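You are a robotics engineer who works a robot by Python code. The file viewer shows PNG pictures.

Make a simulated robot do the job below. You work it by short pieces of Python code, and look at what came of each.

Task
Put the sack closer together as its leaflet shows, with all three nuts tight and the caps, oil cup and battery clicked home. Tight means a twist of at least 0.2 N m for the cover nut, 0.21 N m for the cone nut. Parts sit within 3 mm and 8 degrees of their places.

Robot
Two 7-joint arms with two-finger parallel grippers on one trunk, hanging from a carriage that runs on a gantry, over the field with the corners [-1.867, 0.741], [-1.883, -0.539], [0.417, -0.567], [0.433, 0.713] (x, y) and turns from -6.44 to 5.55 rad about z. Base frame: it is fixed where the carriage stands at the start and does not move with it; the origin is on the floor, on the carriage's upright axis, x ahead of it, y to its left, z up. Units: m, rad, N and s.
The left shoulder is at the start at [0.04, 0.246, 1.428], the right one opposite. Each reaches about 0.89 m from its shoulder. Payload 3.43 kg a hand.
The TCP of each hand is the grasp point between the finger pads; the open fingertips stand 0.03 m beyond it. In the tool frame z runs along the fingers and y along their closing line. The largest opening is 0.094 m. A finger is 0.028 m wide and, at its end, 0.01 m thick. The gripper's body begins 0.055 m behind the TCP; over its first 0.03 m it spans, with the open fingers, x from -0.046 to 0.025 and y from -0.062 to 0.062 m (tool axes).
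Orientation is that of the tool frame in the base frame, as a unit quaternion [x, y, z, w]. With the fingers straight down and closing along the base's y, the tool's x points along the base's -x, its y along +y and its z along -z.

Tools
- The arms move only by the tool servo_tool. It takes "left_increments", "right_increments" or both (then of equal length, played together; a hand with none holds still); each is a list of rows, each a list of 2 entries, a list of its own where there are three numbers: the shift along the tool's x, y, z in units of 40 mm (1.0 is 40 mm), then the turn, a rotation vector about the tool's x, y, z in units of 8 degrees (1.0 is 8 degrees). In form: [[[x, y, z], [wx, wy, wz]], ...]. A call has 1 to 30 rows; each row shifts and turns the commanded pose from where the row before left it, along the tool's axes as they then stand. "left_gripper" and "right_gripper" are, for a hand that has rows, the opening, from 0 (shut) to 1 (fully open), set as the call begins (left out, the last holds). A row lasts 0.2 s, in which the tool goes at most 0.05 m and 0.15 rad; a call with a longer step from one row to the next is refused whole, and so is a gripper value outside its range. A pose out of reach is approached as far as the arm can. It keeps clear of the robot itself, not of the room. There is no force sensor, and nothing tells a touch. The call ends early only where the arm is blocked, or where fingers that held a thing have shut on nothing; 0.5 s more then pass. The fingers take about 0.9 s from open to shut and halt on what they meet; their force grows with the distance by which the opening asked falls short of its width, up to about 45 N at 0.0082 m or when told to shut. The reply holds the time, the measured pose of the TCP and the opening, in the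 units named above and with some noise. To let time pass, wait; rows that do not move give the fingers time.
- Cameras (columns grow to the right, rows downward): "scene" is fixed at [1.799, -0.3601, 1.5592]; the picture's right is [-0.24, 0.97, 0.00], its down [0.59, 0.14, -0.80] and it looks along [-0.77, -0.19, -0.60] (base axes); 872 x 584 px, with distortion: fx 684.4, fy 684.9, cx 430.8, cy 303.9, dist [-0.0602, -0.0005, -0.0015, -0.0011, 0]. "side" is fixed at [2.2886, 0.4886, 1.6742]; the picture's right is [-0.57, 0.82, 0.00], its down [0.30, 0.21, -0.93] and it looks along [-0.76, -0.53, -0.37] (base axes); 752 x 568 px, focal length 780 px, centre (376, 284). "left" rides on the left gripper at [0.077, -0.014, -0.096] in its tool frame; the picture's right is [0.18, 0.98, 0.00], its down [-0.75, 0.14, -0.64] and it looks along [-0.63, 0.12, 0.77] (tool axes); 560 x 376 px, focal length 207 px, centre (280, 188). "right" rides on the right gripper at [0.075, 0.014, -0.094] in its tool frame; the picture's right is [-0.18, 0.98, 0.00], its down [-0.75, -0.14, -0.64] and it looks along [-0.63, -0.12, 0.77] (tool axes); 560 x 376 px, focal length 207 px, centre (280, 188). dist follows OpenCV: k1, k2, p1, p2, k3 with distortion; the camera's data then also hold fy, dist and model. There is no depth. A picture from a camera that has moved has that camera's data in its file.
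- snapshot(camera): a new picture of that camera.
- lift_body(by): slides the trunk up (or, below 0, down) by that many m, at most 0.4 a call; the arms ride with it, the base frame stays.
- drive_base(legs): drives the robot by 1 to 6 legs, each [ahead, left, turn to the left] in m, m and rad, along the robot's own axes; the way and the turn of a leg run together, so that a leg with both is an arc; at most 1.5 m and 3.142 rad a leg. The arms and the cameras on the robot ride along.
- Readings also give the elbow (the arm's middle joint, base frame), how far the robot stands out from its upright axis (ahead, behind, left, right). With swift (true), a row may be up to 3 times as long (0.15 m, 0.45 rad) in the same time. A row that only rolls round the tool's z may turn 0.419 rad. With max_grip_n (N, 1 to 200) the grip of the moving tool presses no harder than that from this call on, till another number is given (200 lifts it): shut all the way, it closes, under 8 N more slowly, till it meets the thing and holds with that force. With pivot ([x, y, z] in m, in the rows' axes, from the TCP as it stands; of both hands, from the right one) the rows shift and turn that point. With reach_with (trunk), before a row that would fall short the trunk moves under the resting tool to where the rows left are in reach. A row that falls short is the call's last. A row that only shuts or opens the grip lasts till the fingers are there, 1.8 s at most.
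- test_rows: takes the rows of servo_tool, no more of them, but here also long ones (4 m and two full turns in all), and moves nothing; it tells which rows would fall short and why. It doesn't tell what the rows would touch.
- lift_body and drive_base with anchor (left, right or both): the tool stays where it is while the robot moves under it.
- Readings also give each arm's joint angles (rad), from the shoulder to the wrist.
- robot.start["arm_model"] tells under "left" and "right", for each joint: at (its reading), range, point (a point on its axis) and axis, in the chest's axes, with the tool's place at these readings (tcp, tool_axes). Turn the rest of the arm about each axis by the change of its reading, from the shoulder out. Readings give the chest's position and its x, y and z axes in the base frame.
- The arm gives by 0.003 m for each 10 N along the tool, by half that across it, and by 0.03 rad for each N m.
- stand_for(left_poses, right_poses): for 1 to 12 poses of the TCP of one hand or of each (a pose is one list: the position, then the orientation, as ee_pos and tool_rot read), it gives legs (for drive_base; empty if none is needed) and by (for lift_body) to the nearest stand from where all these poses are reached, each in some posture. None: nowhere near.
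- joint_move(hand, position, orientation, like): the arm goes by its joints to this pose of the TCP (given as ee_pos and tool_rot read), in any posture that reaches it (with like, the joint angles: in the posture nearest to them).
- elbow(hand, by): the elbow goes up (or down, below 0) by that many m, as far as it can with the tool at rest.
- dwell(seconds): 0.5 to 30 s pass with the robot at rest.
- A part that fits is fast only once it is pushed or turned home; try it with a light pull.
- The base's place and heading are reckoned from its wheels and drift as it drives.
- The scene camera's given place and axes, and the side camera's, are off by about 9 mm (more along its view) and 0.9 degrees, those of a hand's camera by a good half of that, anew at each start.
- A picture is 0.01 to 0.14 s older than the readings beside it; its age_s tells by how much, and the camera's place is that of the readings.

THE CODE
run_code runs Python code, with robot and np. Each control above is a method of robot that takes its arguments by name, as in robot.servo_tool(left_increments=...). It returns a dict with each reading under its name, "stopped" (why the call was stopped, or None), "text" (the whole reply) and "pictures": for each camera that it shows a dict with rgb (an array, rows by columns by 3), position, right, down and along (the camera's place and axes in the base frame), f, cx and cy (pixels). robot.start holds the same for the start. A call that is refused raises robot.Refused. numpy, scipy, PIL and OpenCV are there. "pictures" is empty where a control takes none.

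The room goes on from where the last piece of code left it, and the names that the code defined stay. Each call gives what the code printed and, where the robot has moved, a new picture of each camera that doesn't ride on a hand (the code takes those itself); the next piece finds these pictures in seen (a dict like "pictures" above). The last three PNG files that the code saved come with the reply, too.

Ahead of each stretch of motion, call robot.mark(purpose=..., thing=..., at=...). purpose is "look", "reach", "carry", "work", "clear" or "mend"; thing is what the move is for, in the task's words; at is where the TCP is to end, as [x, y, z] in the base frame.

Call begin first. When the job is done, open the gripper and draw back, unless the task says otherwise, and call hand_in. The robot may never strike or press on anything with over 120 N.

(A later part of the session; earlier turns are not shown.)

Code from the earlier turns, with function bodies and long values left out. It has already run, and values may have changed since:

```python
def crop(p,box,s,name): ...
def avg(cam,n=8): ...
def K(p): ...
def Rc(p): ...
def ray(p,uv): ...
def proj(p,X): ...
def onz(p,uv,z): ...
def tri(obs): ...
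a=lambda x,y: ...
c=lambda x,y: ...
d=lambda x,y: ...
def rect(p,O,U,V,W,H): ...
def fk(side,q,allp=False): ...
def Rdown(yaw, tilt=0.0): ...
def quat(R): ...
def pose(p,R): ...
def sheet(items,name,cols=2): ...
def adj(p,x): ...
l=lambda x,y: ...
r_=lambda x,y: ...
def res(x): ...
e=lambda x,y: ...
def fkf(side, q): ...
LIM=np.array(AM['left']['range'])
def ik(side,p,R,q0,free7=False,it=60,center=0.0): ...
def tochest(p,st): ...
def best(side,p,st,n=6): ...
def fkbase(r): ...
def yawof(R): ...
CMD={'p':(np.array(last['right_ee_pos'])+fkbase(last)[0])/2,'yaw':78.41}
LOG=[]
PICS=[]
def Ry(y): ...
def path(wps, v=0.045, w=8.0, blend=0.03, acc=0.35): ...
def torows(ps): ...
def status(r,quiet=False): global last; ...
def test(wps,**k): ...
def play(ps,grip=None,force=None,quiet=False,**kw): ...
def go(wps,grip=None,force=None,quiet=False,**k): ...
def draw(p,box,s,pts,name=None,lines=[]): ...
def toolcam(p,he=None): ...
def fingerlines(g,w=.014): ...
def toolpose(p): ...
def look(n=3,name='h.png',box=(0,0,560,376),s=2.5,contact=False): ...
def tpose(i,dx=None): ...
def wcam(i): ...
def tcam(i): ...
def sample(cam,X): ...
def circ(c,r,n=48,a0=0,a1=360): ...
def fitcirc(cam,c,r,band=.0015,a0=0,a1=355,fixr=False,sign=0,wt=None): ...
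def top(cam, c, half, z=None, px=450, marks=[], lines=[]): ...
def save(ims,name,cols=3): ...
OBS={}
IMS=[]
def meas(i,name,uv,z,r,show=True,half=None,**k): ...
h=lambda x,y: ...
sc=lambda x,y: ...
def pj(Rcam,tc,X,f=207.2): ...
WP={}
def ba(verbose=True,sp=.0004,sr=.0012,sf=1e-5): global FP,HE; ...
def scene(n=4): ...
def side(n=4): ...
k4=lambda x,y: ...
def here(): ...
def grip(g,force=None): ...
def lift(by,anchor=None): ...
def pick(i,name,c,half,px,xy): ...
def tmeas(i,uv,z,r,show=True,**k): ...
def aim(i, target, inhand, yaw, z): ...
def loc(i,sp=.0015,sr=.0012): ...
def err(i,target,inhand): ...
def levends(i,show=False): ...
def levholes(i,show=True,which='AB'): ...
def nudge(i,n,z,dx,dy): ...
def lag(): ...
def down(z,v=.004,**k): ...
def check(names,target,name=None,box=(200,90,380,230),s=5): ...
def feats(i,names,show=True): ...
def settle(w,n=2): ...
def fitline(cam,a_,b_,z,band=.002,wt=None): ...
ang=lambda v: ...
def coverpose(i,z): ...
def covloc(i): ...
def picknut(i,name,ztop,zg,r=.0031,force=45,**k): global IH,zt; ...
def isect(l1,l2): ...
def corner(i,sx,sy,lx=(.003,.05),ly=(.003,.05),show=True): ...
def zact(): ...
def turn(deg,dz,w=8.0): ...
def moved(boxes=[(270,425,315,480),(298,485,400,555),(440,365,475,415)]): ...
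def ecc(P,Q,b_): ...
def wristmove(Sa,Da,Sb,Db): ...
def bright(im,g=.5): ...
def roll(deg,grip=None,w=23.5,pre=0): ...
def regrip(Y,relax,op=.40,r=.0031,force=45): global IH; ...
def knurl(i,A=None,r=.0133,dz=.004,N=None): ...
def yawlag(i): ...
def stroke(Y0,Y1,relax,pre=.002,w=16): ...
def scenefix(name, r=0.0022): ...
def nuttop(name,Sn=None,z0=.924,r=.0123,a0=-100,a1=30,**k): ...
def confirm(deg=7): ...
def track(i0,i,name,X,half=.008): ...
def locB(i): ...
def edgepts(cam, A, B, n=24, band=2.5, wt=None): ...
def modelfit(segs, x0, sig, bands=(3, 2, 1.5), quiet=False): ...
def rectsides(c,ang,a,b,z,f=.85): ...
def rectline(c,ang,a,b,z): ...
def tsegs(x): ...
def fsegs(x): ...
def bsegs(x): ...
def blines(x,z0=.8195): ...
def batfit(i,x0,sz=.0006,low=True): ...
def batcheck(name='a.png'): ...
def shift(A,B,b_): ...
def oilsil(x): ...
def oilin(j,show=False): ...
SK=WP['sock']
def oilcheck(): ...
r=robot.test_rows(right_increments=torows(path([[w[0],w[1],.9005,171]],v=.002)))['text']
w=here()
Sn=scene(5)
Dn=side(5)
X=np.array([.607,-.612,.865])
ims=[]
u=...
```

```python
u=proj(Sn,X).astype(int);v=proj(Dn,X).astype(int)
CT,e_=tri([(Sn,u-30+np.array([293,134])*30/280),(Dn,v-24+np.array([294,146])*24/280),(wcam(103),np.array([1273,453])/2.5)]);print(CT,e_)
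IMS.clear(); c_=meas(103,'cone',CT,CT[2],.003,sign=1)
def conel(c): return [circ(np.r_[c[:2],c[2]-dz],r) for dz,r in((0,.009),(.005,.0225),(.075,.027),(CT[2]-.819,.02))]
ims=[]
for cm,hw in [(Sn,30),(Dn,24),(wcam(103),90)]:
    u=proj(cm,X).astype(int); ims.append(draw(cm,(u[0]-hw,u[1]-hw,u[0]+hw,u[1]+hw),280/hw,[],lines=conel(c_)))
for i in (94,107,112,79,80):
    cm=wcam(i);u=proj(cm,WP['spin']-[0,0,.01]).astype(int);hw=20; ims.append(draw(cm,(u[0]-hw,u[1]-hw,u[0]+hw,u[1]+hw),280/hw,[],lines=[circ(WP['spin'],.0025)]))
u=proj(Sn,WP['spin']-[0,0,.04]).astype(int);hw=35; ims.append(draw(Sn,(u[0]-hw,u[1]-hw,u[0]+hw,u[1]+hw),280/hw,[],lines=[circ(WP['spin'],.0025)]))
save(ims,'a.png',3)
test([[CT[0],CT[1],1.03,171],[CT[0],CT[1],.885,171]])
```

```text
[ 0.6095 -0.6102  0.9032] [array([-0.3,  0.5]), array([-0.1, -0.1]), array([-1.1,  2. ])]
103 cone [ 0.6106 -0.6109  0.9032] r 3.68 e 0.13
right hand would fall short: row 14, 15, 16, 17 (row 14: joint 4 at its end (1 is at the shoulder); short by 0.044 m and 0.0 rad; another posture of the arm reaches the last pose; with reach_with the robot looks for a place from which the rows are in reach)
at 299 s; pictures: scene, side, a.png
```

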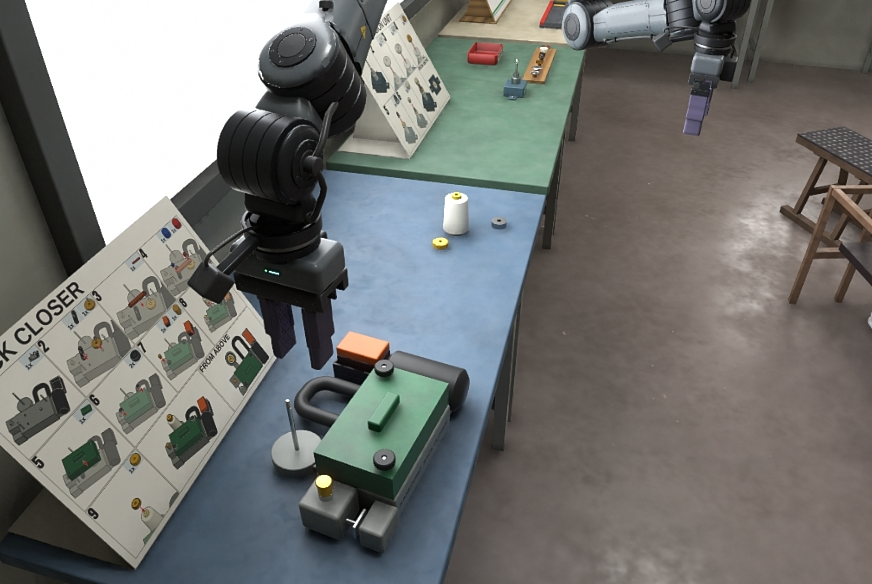

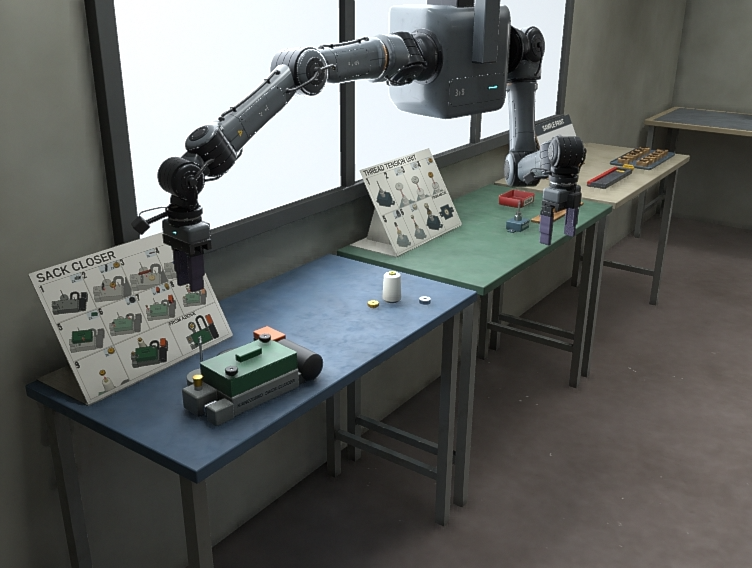

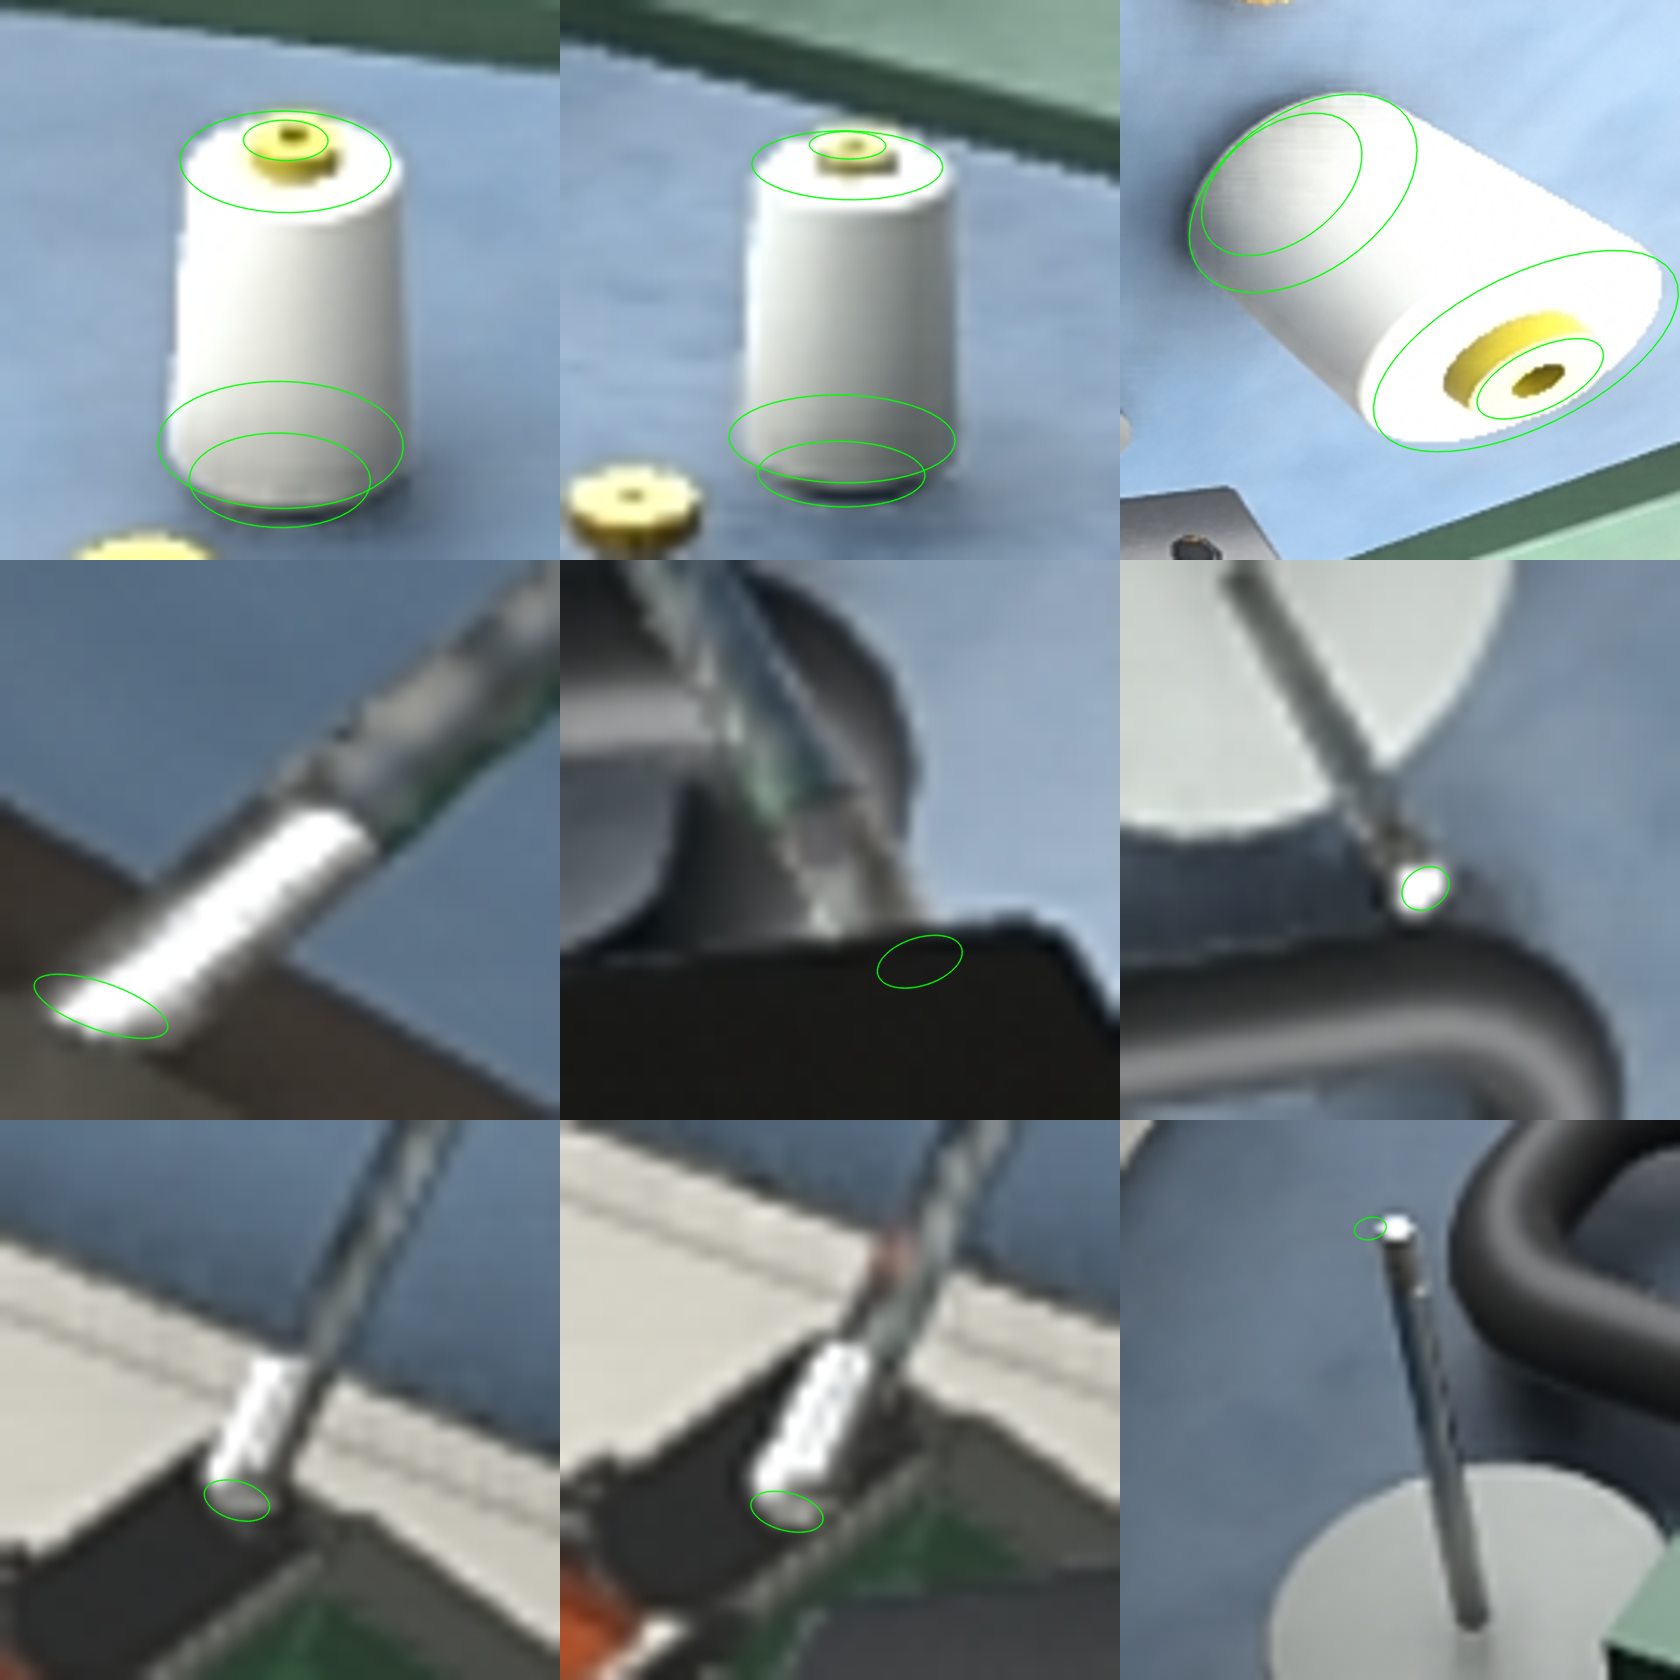

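```python
CT=np.array([.6103,-.6106,.9032])
wps=[[.70,-.611,.962,145],[CT[0]-.001,CT[1]-.002,.946,140]]
r=robot.test_rows(right_increments=torows(path(wps+[[CT[0],CT[1],.89,140]],blend=.06)))['text']; print(r)
r=robot.test_rows(right_increments=torows(path(wps,blend=.06)))['text']; print(r); assert r.startswith('every')
robot.mark(purpose='reach',thing='thread cone',at=[.610,-.611,.892])
go(wps,grip=.74,blend=.06)
i=look()['id']; IMS.clear(); c_=meas(i,'cone',CT,CT[2],.0037,sign=1,band=.003)
print(tri([(wcam(k),OBS[(k,'cone')]) for k in (103,i)]))
save(IMS+[draw(PICS[i],(220,80,340,200),5,[],lines=[]),draw(wcam(i),(220,80,340,200),5,[],lines=conel(c_))],'a.png')
```

```text
every row is in reach
every row is in reach
t 303.7 cmd [ 0.6093 -0.6126  0.946 ] 140.0 meas-cmd mm [-1.3  3.7  4.6] fk [-1.3  2.7  5.3] rot deg [ 0.12  0.32 -0.13] grip 0.0696 
   q [-0.34, 0.979, -1.562, 2.264, 0.874, -1.131, -0.333] chest z 1.4813 stopped None
   !! ["right joints allow a turn about the tool's z of: [4.014, -3.665]"]
pic 113
113 cone [ 0.6084 -0.6106  0.9032] r 3.75 e 0.07
(array([ 0.6087, -0.611 ,  0.9026]), [array([-0.4,  1.3]), array([-0. , -0.9])])
at 304 s; pictures: scene, side, h.png, a.png
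```

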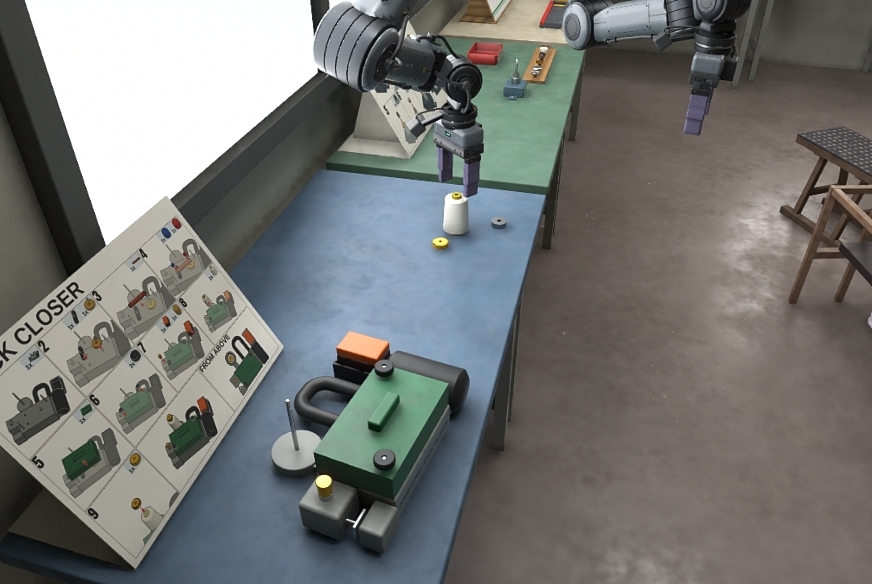

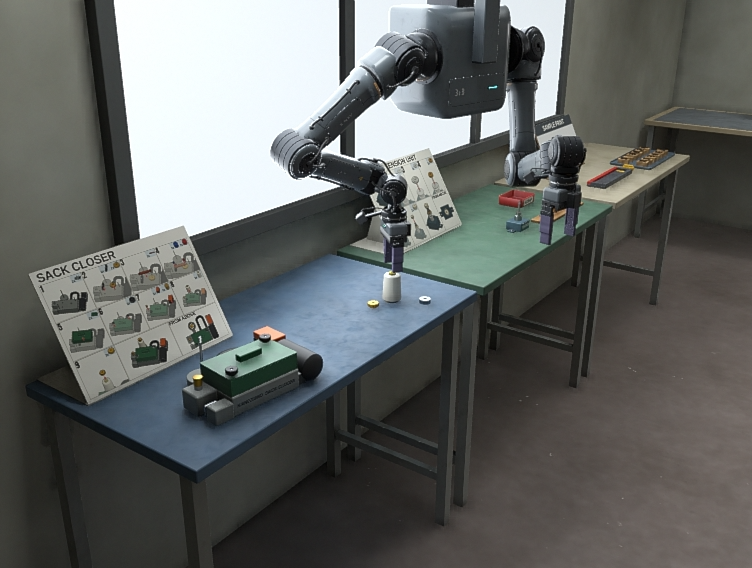

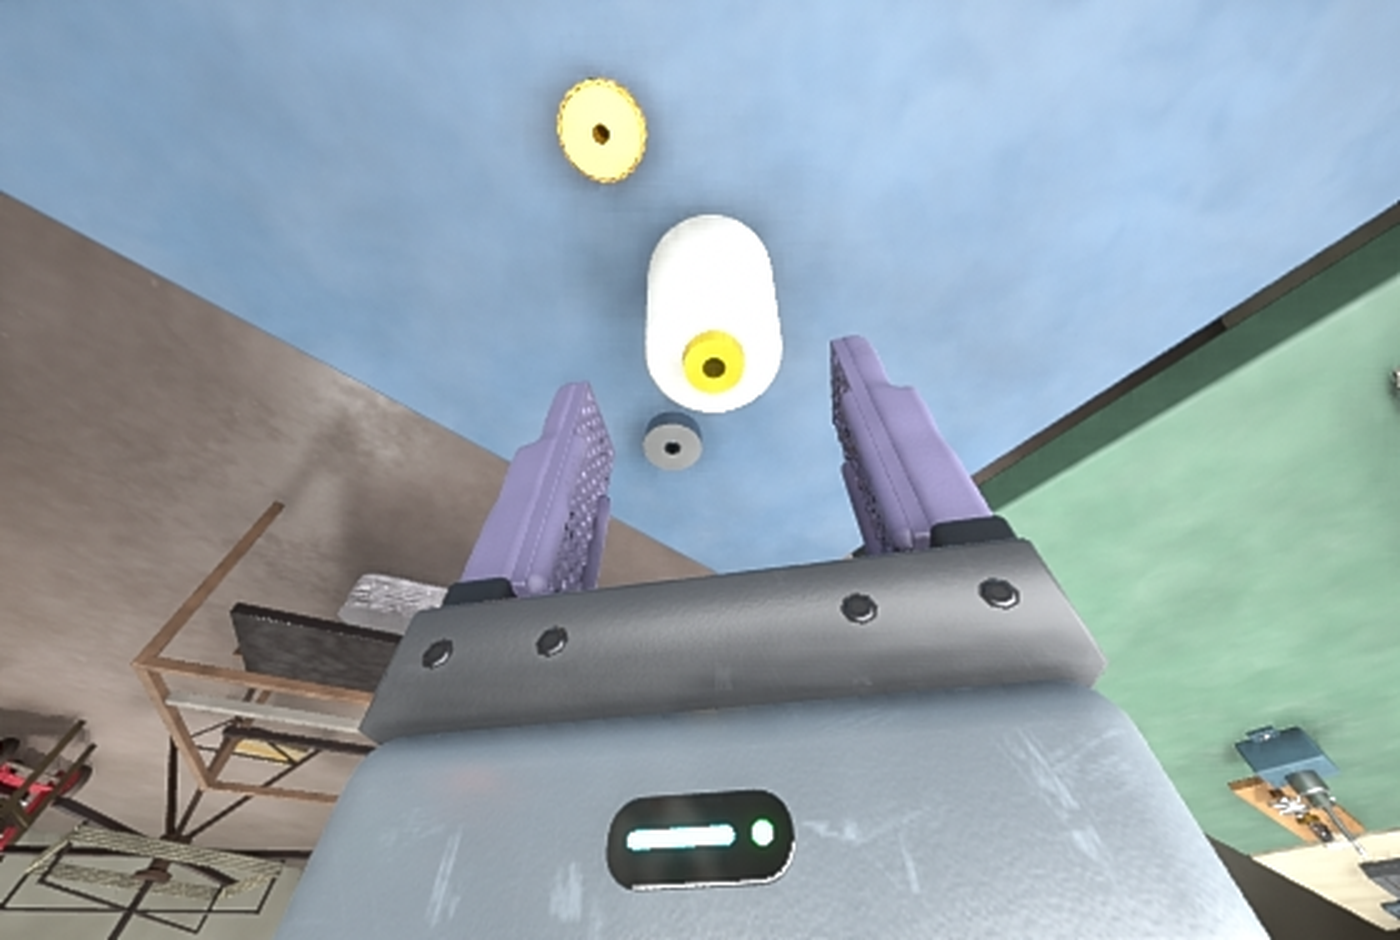

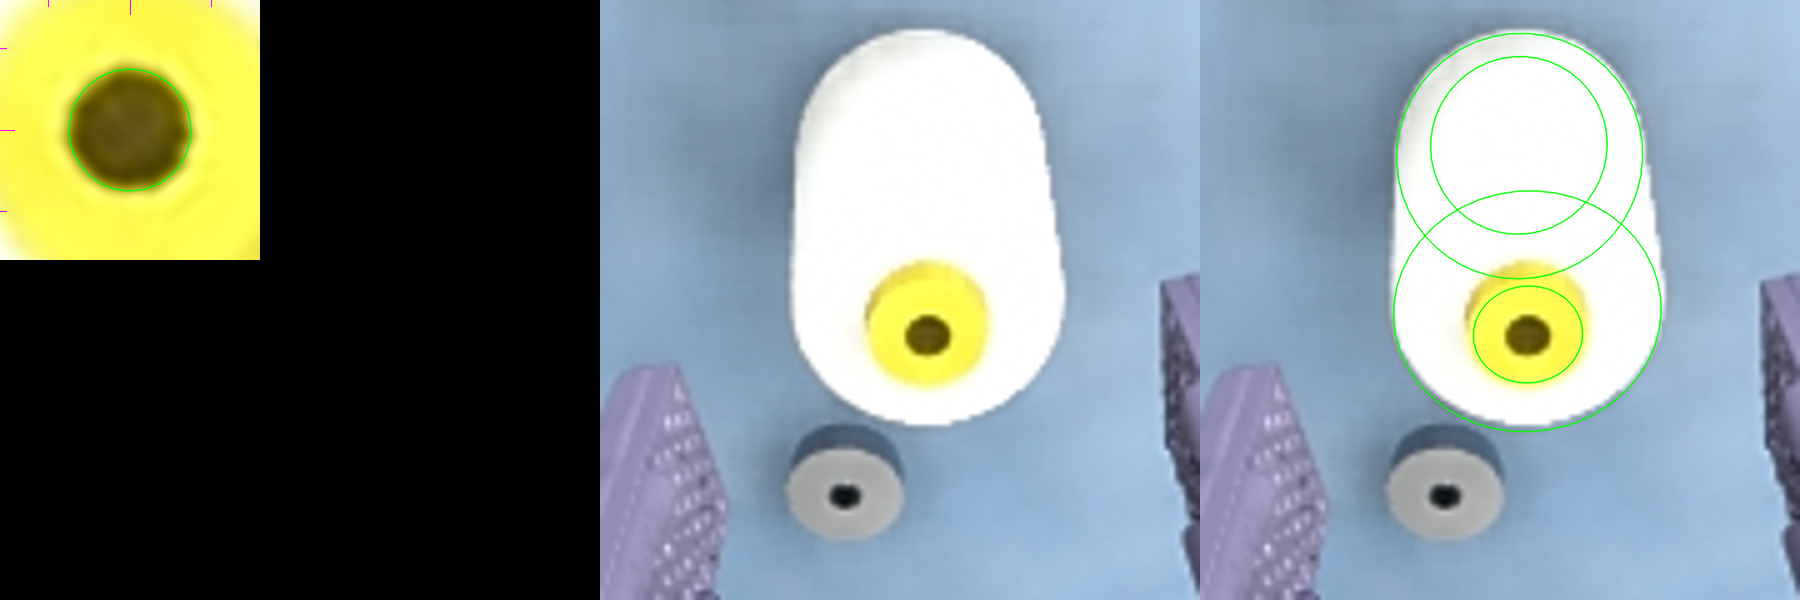

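```python
ZT=.9027
w=aim(113,onz(wcam(113),OBS[(113,'cone')],ZT),np.array([0,-.0002,0]),140,.891); w[3]=140; print(w)
go([w],v=.02)
j=look(name=None)['id']; IMS.clear(); meas(j,'cone',CT-[.0015,0,0],ZT,.0037,sign=1,band=.003)
for k in (113,j): meas(k,'cnut',WP['cnut'],WP['cnut'][2],.0035,sign=1,band=.003,show=False); meas(k,'coneB',[.6087,-.611,0],.826,.0275,sign=-1,band=.003,a0=-115,a1=35,show=False)
print(tri([(wcam(k),OBS[(k,'cone')]) for k in (113,j)]))
zt=tpose(j)[0][2]-ZT
def conein(j,show=False):
    A=tmeas(j,[0,0,0],zt,.0037,band=.003,sign=1,show=show); B=tmeas(j,A,zt+.0767,.0275,band=.003,sign=-1,a0=-62,a1=75,fixr=True,show=show); return A,B
A0,B0=conein(j,True)
save(IMS+[draw(PICS[j],(200,80,360,240),4,[])],'a.png',4)
```

```text
[np.float64(0.6093619253812677), np.float64(-0.6137494653197975), 0.891, 140]
t 305.2 cmd [ 0.6094 -0.6137  0.891 ] 140.0 meas-cmd mm [-2.4  3.4  5.6] fk [-1.1  2.2  5.6] rot deg [ 0.19  0.18 -0.13] grip 0.0696 
   q [-0.361, 0.941, -1.433, 2.093, 0.532, -1.063, -0.059] chest z 1.4813 stopped None
   !! ["right joints allow a turn about the tool's z of: [4.014, -4.189]"]
pic 114
114 cone [ 0.6087 -0.6105  0.9027] r 3.92 e 0.06
113 cnut [ 0.675  -0.6282  0.8318] r 3.04 e 0.08
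113 coneB [ 0.6082 -0.6106  0.826 ] r 27.26 e 0.07
114 cnut [ 0.6759 -0.6286  0.8318] r 3.14 e 0.08
114 coneB [ 0.6091 -0.611   0.826 ] r 27.25 e 0.07
(array([ 0.6078, -0.6098,  0.9014]), [array([-0.2, -0. ]), array([0.3, 0. ])])
114 in hand [ 0.57 -0.99 -6.08] r 3.91 e 0.06
114 in hand [ 1.12 -0.94 70.62] r 27.50 e 0.07
at 305 s; pictures: scene, side
```

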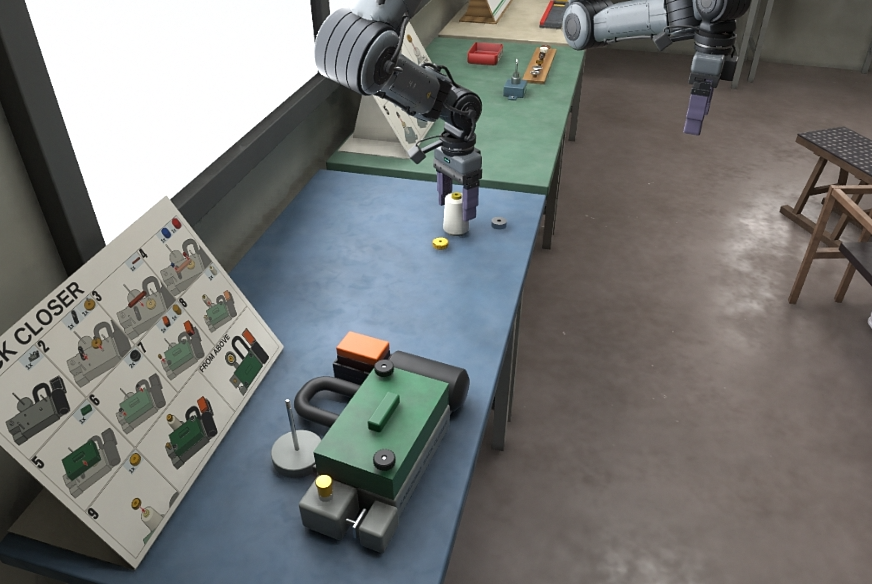

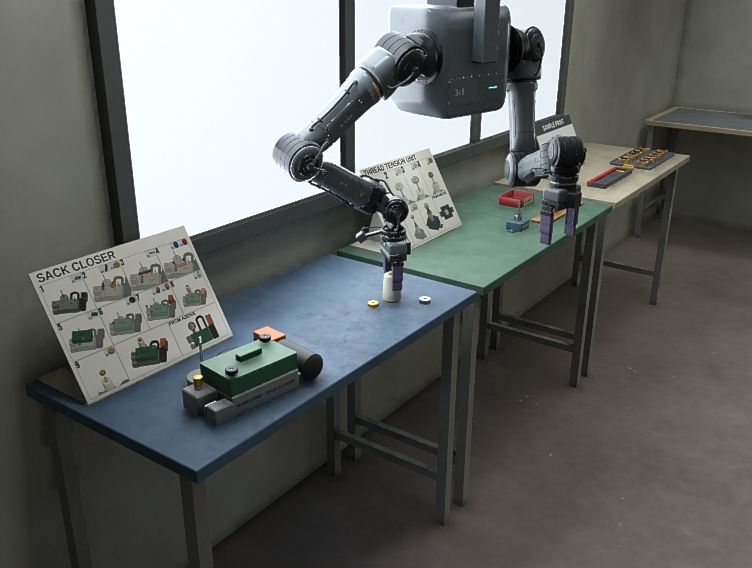

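```python
d_=Ry(CMD['yaw'])@[.0009,-.0006,0]; w=here(); w[0]+=d_[0];w[1]+=d_[1]
play(np.array([w]*5),grip=0,force=40)
j=look(name=None)['id']; ZT=.9033; zt=(tpose(j)[0][2]+tpose(114)[0][2])/2-ZT; A,B=conein(j)
assert .044<LOG[-1]['g']<.054 and np.linalg.norm((A-B)[:2])<.003
IH=np.r_[B[:2],zt+ZT-.819]; print(IH)
SP=WP['spin']
robot.mark(purpose='carry',thing='thread cone',at=[float(SP[0]),float(SP[1]),float(.8377+IH[2])])
p0=here(); zh=SP[2]+IH[2]+.045
wps=[[p0[0],p0[1],.95,140],[SP[0],SP[1]-.001,zh+.14,140]]
r=robot.test_rows(right_increments=torows(path(wps,blend=.03)))['text']; print(r,wps); assert r.startswith('every')
print([round(best('right',np.array([SP[0],SP[1],z]),[.416,-.5565,1.369,1.34])[0],2) for z in (1.05,.91)])
save([draw(PICS[k],(200,80,360,240),4,[]) for k in (114,j)],'a.png')
```

```text
t 306.2 cmd [ 0.6104 -0.6139  0.891 ] 140.0 meas-cmd mm [-2.   4.5  4.8] fk [-1.8  4.2  5.7] rot deg [ 0.19  0.18 -0.13] grip 0.0476 
   q [-0.361, 0.942, -1.429, 2.094, 0.529, -1.061, -0.058] chest z 1.4813 stopped None
   !! ["right joints allow a turn about the tool's z of: [4.014, -4.189]"]
pic 115
115 in hand [ 0.24 -0.3  -6.87] r 3.93 e 0.07
115 in hand [ 0.59 -0.01 69.83] r 27.50 e 0.09
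[ 0.0006 -0.      0.0774]
every row is in reach [[np.float64(0.6104370379458867), np.float64(-0.613868347502644), 0.95, 140], [np.float64(1.2467795205062762), np.float64(-0.6940106024678516), np.float64(1.195434621941382), 140]]
[np.float64(0.48), np.float64(0.85)]
at 306 s; pictures: scene, side, a.png
```

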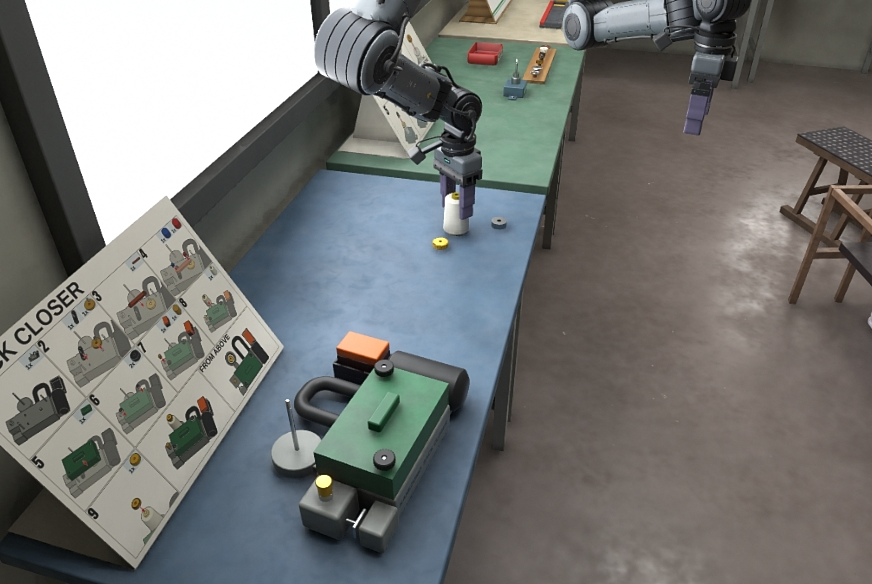

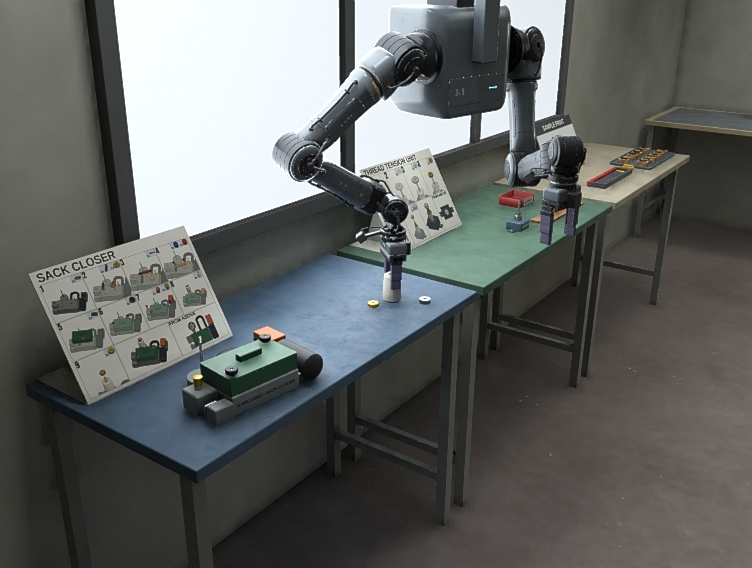

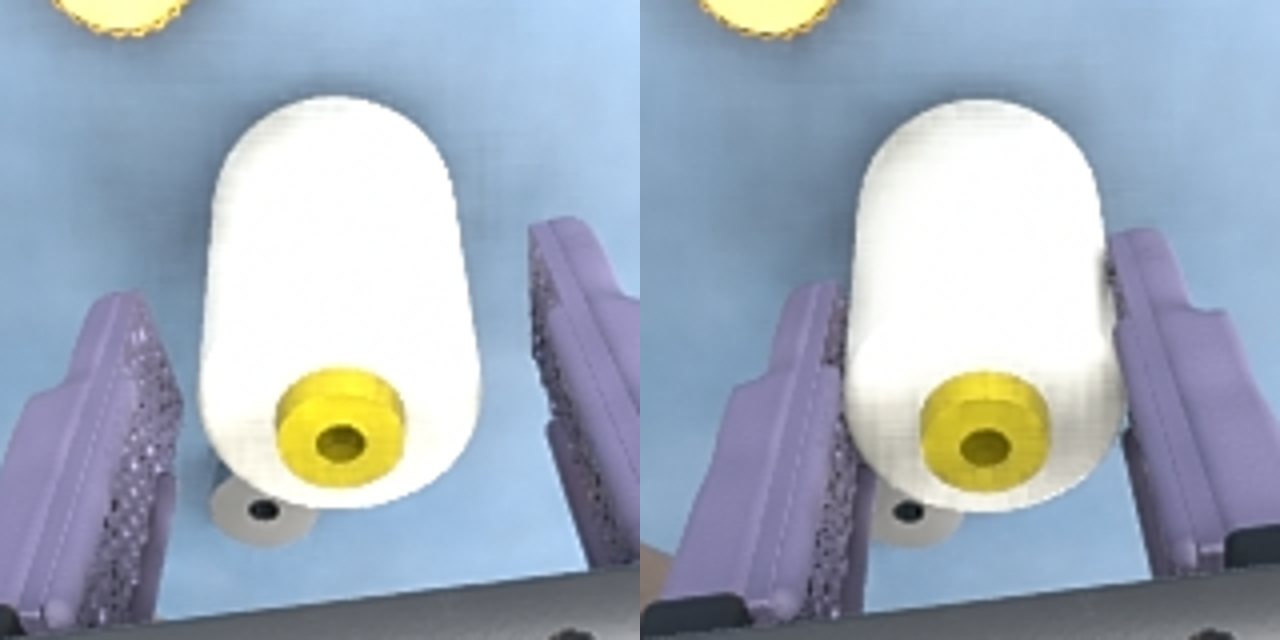

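```python
wps=[[p0[0],p0[1],.95,140],[1.05,-.668,1.05,140],[SP[0],SP[1]-.002,1.065,140]]
r=robot.test_rows(right_increments=torows(path(wps+[[SP[0],SP[1]-.002,1.02,140]],blend=.03)))['text']; print(r); assert r.startswith('every')
print([np.round(best('right',np.array([SP[0],SP[1],z]),[.416,-.5565,1.369,1.48])[1],2) for z in (1.065,1.02)])
go(wps,blend=.03,v=.04)
i=look()['id']; IMS.clear(); A,B=conein(i,True); feats(i,['plate']); err(i,SP,IH)
save(IMS,'a.png')
```

```text
every row is in reach
[array([-0.16,  1.75, -1.52,  1.05,  0.14,  0.7 , -1.47]), array([-0.17,  1.63, -1.46,  0.93,  0.08,  0.69,  1.41])]
t 310.6 cmd [ 1.2468 -0.695   1.065 ] 140.0 meas-cmd mm [-3.9  2.5  3.3] fk [-2.6  2.5  3.2] rot deg [-0.04 -0.11 -0.24] grip 0.0475 
   q [-0.257, 1.773, -1.47, 1.082, 0.199, 0.674, 0.646] chest z 1.4803 stopped None
   !! ["right joints allow a turn about the tool's z of: [3.84, -4.014]"]
pic 116
116 in hand [ 0.37 -0.22 -6.87] r 3.79 e 0.08
116 in hand [ 1.56 -0.6  69.83] r 27.50 e 0.23
116 plate [ 1.2473 -0.6928  0.8377] r 35.35 e 0.10
in-hand point at [ 1.2442 -0.6931  0.9908] off target mm [-2.59 -0.1 ] yaw 139.72
at 311 s; pictures: scene, side, h.png, a.png
```

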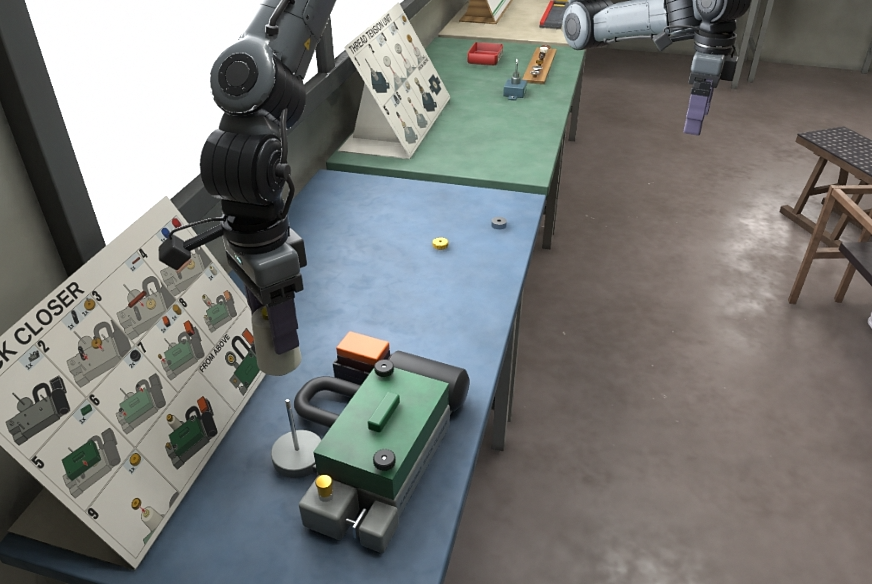

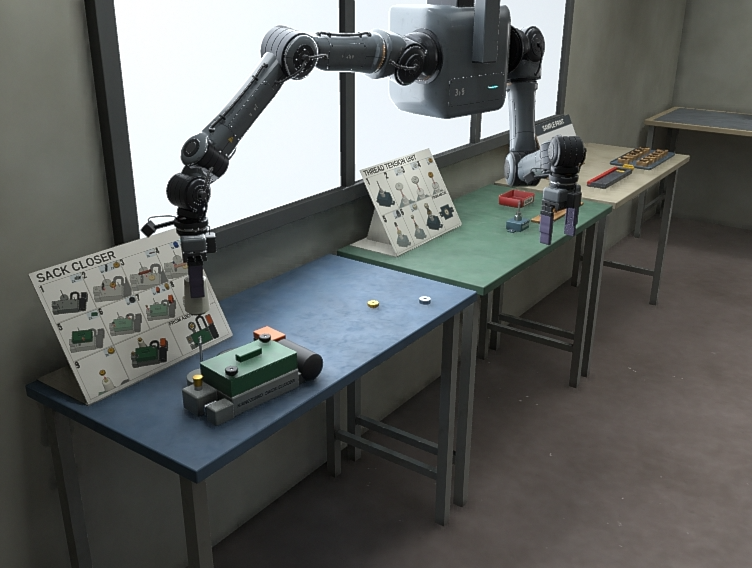

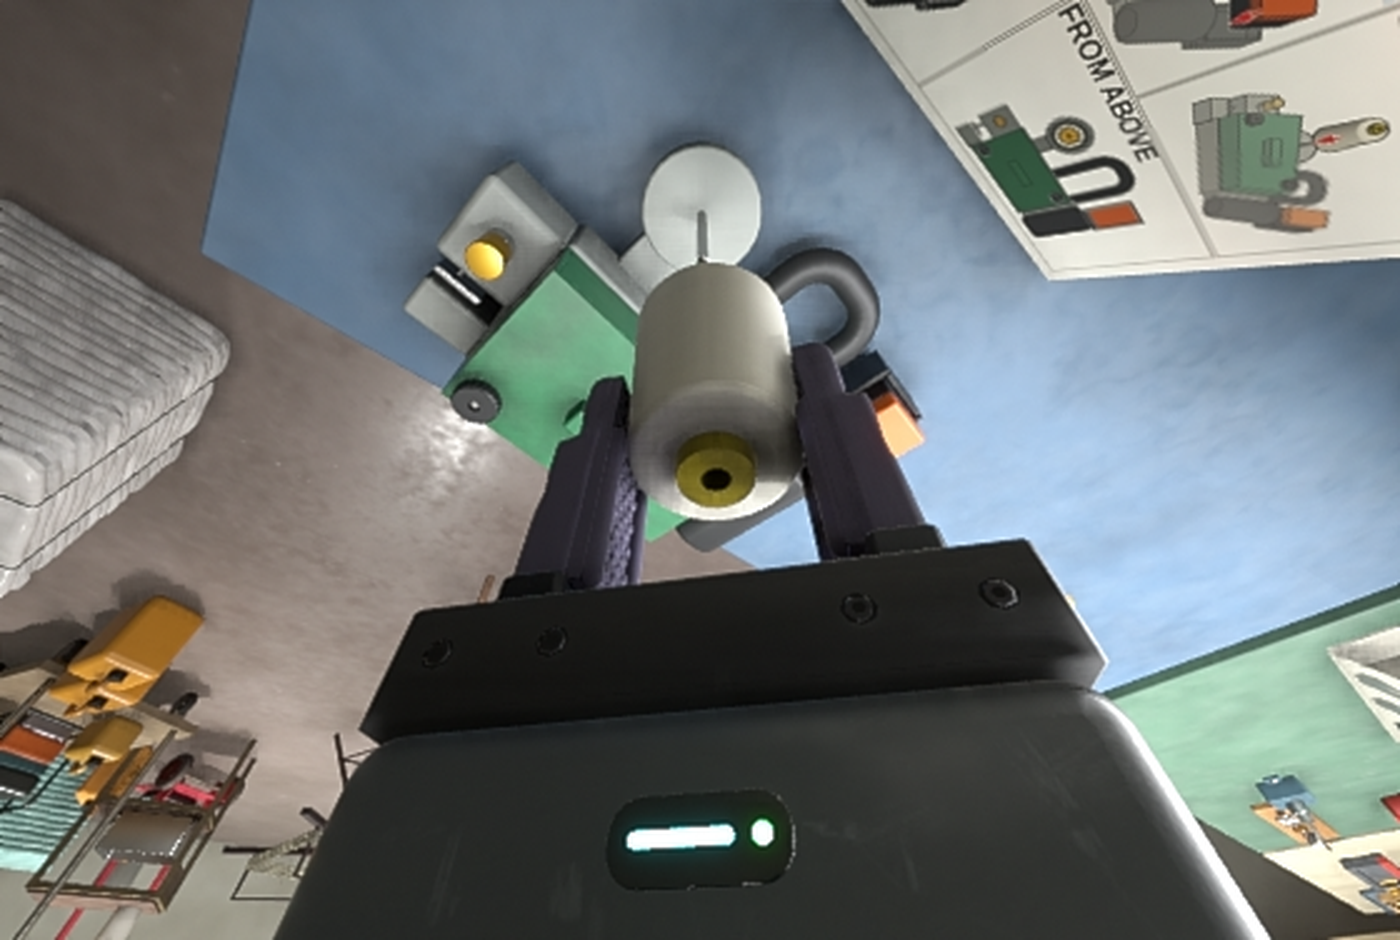

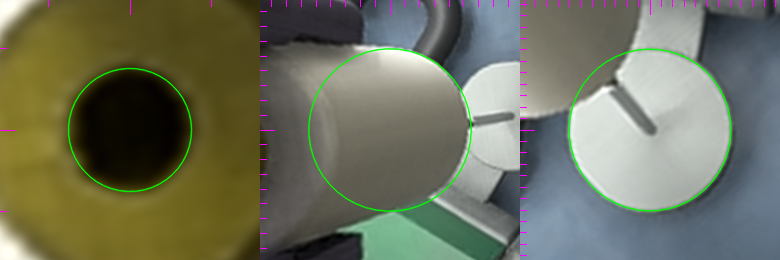

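```python
S0=scene(5);D0=side(5)
def conecheck():
    i=look(name=None,contact=True)['id']; IMS.clear(); pl=meas(i,'plate',WP['plate'],WP['plate'][2],.0354,band=.003,sign=-1,a0=-135,a1=25,fixr=True,show=False)
    A=tmeas(i,[0,0,0],zt,.0037,band=.003,sign=1,show=False); X=err(i,pl,IH); print('lag %.1f'%(lag()*1e3))
    Sn=scene(4);u=proj(Sn,X+[0,0,.0]).astype(int);Dn=side(4);v=proj(Dn,X+[0,0,.0]).astype(int); PICS[i]['S']=Sn;PICS[i]['D']=Dn
    save([draw(wcam(i),(220,60,350,220),4,[],lines=[circ(pl,.0354)]),bright(draw(Sn,(u[0]-35,u[1]-45,u[0]+35,u[1]+35),8,[])),bright(draw(Dn,(v[0]-24,v[1]-30,v[0]+25,v[1]+23),12,[]))],'a.png'); return X[:2]-pl[:2]
lift(-.045)
e_=conecheck()
w=here(); go([[w[0]-e_[0]*.85,w[1]-e_[1]*.85,1.011,140]],v=.005); e_=conecheck()
test([[*here()[:2],.908,140]],v=.01)
```

```text
t 311.8 cmd [ 1.2468 -0.695   1.02  ] 140.0 meas-cmd mm [-3.   0.7  3.6] fk [-2.4  2.7  3.6] rot deg [-0.04 -0.11 -0.24] grip 0.0475 
   q [-0.284, 1.773, -1.457, 1.082, 0.22, 0.67, 0.661] chest z 1.4359 stopped None
pic 117
117 plate [ 1.2467 -0.6932  0.8377] r 35.40 e 0.11
117 in hand [ 0.38 -0.2  -6.87] r 3.78 e 0.07
in-hand point at [ 1.2448 -0.6938  0.9462] off target mm [-1.87 -0.62] yaw 139.83
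lag 3.6
t 312.9 cmd [ 1.2484 -0.6945  1.011 ] 140.0 meas-cmd mm [-5.4  2.6  3.6] fk [-3.4  2.5  3.3] rot deg [-0.04 -0.11 -0.24] grip 0.0475 
   q [-0.29, 1.747, -1.436, 1.056, 0.199, 0.674, 0.649] chest z 1.4358 stopped None
   !! ["right joints allow a turn about the tool's z of: [4.014, -4.014]"]
pic 118
118 plate [ 1.2462 -0.6927  0.8377] r 35.40 e 0.15
118 in hand [ 0.37 -0.18 -6.87] r 3.79 e 0.08
in-hand point at [ 1.2446 -0.6925  0.937 ] off target mm [-1.54  0.17] yaw 139.79
lag 3.5
every row is in reach
at 313 s; pictures: scene, side, a.png
```

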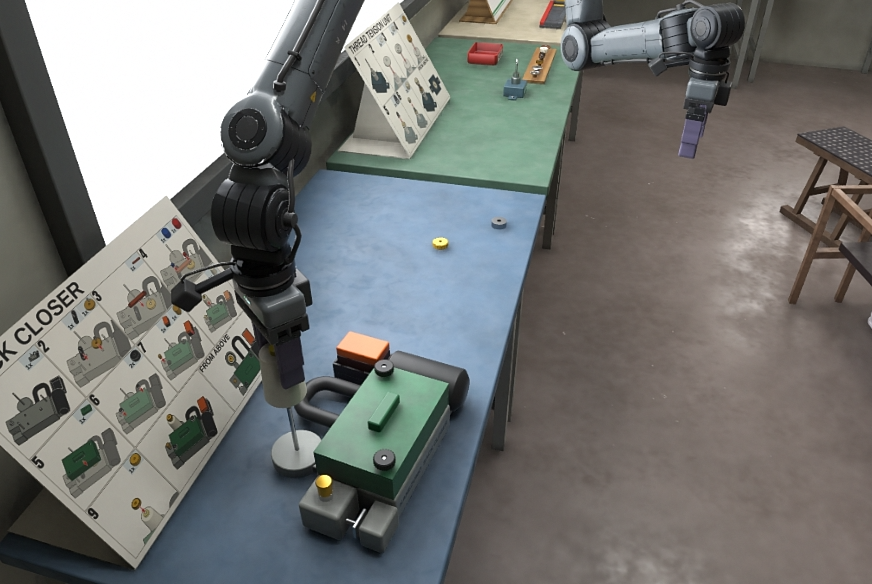

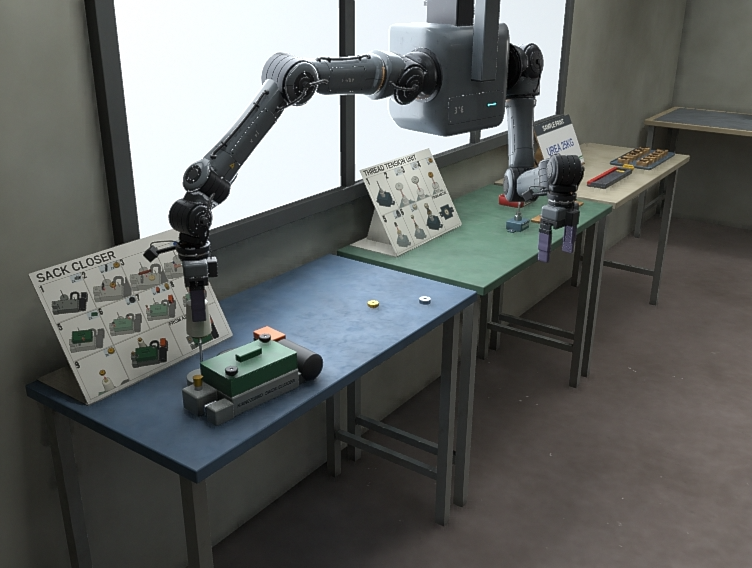

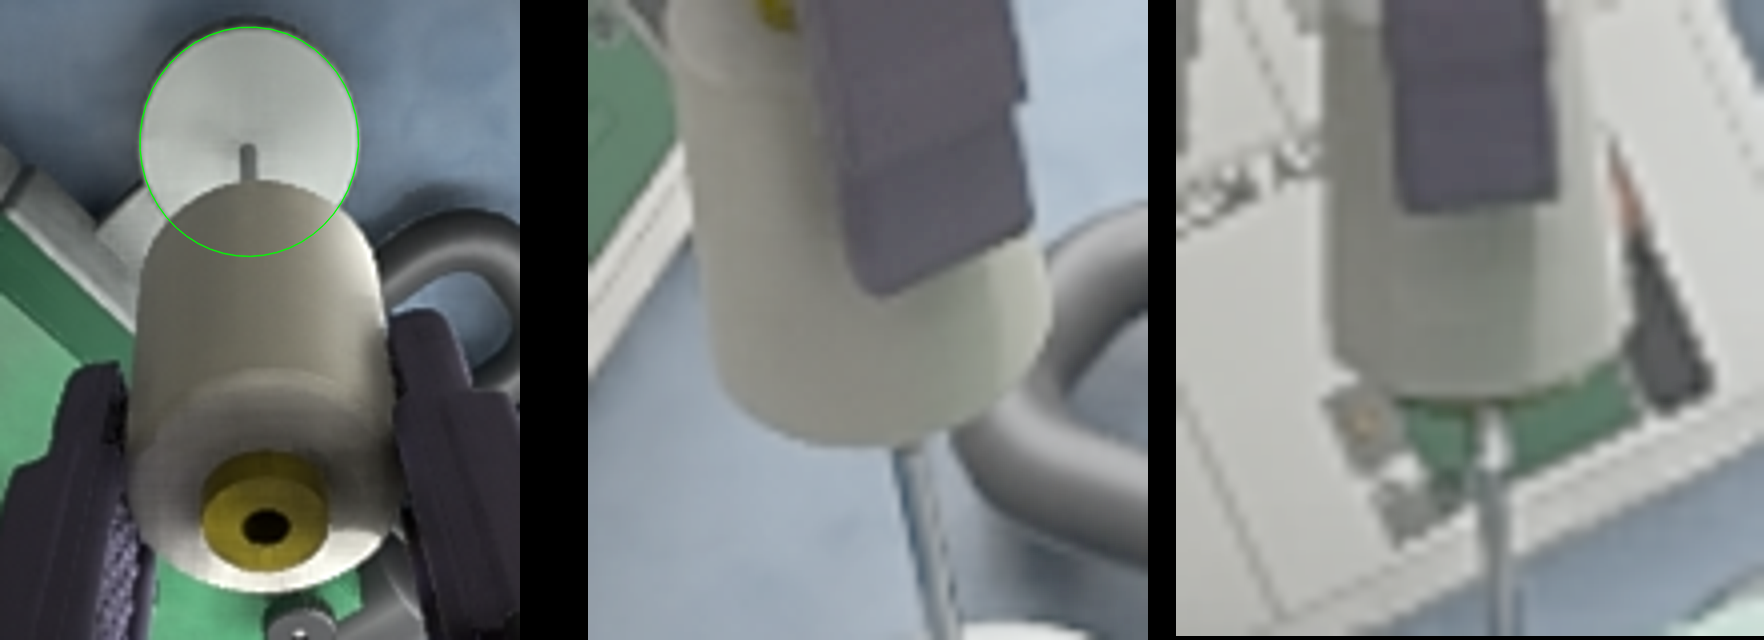

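```python
def conelat(i,zb):
    out=[]
    for C0,C1 in ((S0,PICS[i]['S']),(D0,PICS[i]['D'])):
        vd=SP-C0['position'];vd[2]=0;vd/=np.linalg.norm(vd);lt=np.array([-vd[1],vd[0],0])
        def sg(x): return [(C0,SP+lt*(x[0]+s*x[1])-[0,0,.09],SP+lt*(x[0]+s*x[1])-[0,0,.002],None) for s in(1,-1)]
        g0=(onz(C0,proj(dict(C0,position=C0['position']+(scenefix('spindle') if C0 is S0 else 0)),SP),SP[2])-SP)@lt
        xs=modelfit(sg,[g0,.003],np.array([.004,.0002]),bands=(1.5,1.2,1),quiet=True)
        def cg(x): return [(C1,np.r_[SP[:2],zb+.010]+lt*(x[0]+s*(x[1]+.0009)),np.r_[SP[:2],zb+.010+L]+lt*(x[0]+s*(x[1]+.0009-L*.066)),None) for s,L in((1,.012),(-1,.012))]
        xc=modelfit(cg,[xs[0],.0262],np.array([.004,.0005]),bands=(2.5,1.5,1),quiet=True)
        print('lat dir',lt[:2].round(2),'spindle',xs*1e3,'cone',xc*1e3,'cone-spindle mm',round((xc[0]-xs[0])*1e3,2))
        u=proj(C0,SP).astype(int);hw=40 if C0 is S0 else 24
        out+=[draw(C0,(u[0]-hw,u[1]-hw,u[0]+hw,u[1]+hw),240/hw,[],lines=[np.array(s[1:3]) for s in sg(xs)]),draw(C1,(u[0]-hw,u[1]-hw,u[0]+hw,u[1]+hw),240/hw,[],lines=[np.array(s[1:3]) for s in cg(xc)])]
    save(out,'a.png',4)
conelat(118,.937)
```

```text
lat dir [ 0.52 -0.85] spindle [-4.0337  2.8322] cone [-3.8905 25.5328] cone-spindle mm 0.14
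lat dir [ 0.75 -0.66] spindle [-1.2264  0.3349] cone [-4.1634 26.0519] cone-spindle mm -2.94
at 313 s; pictures: a.png
```

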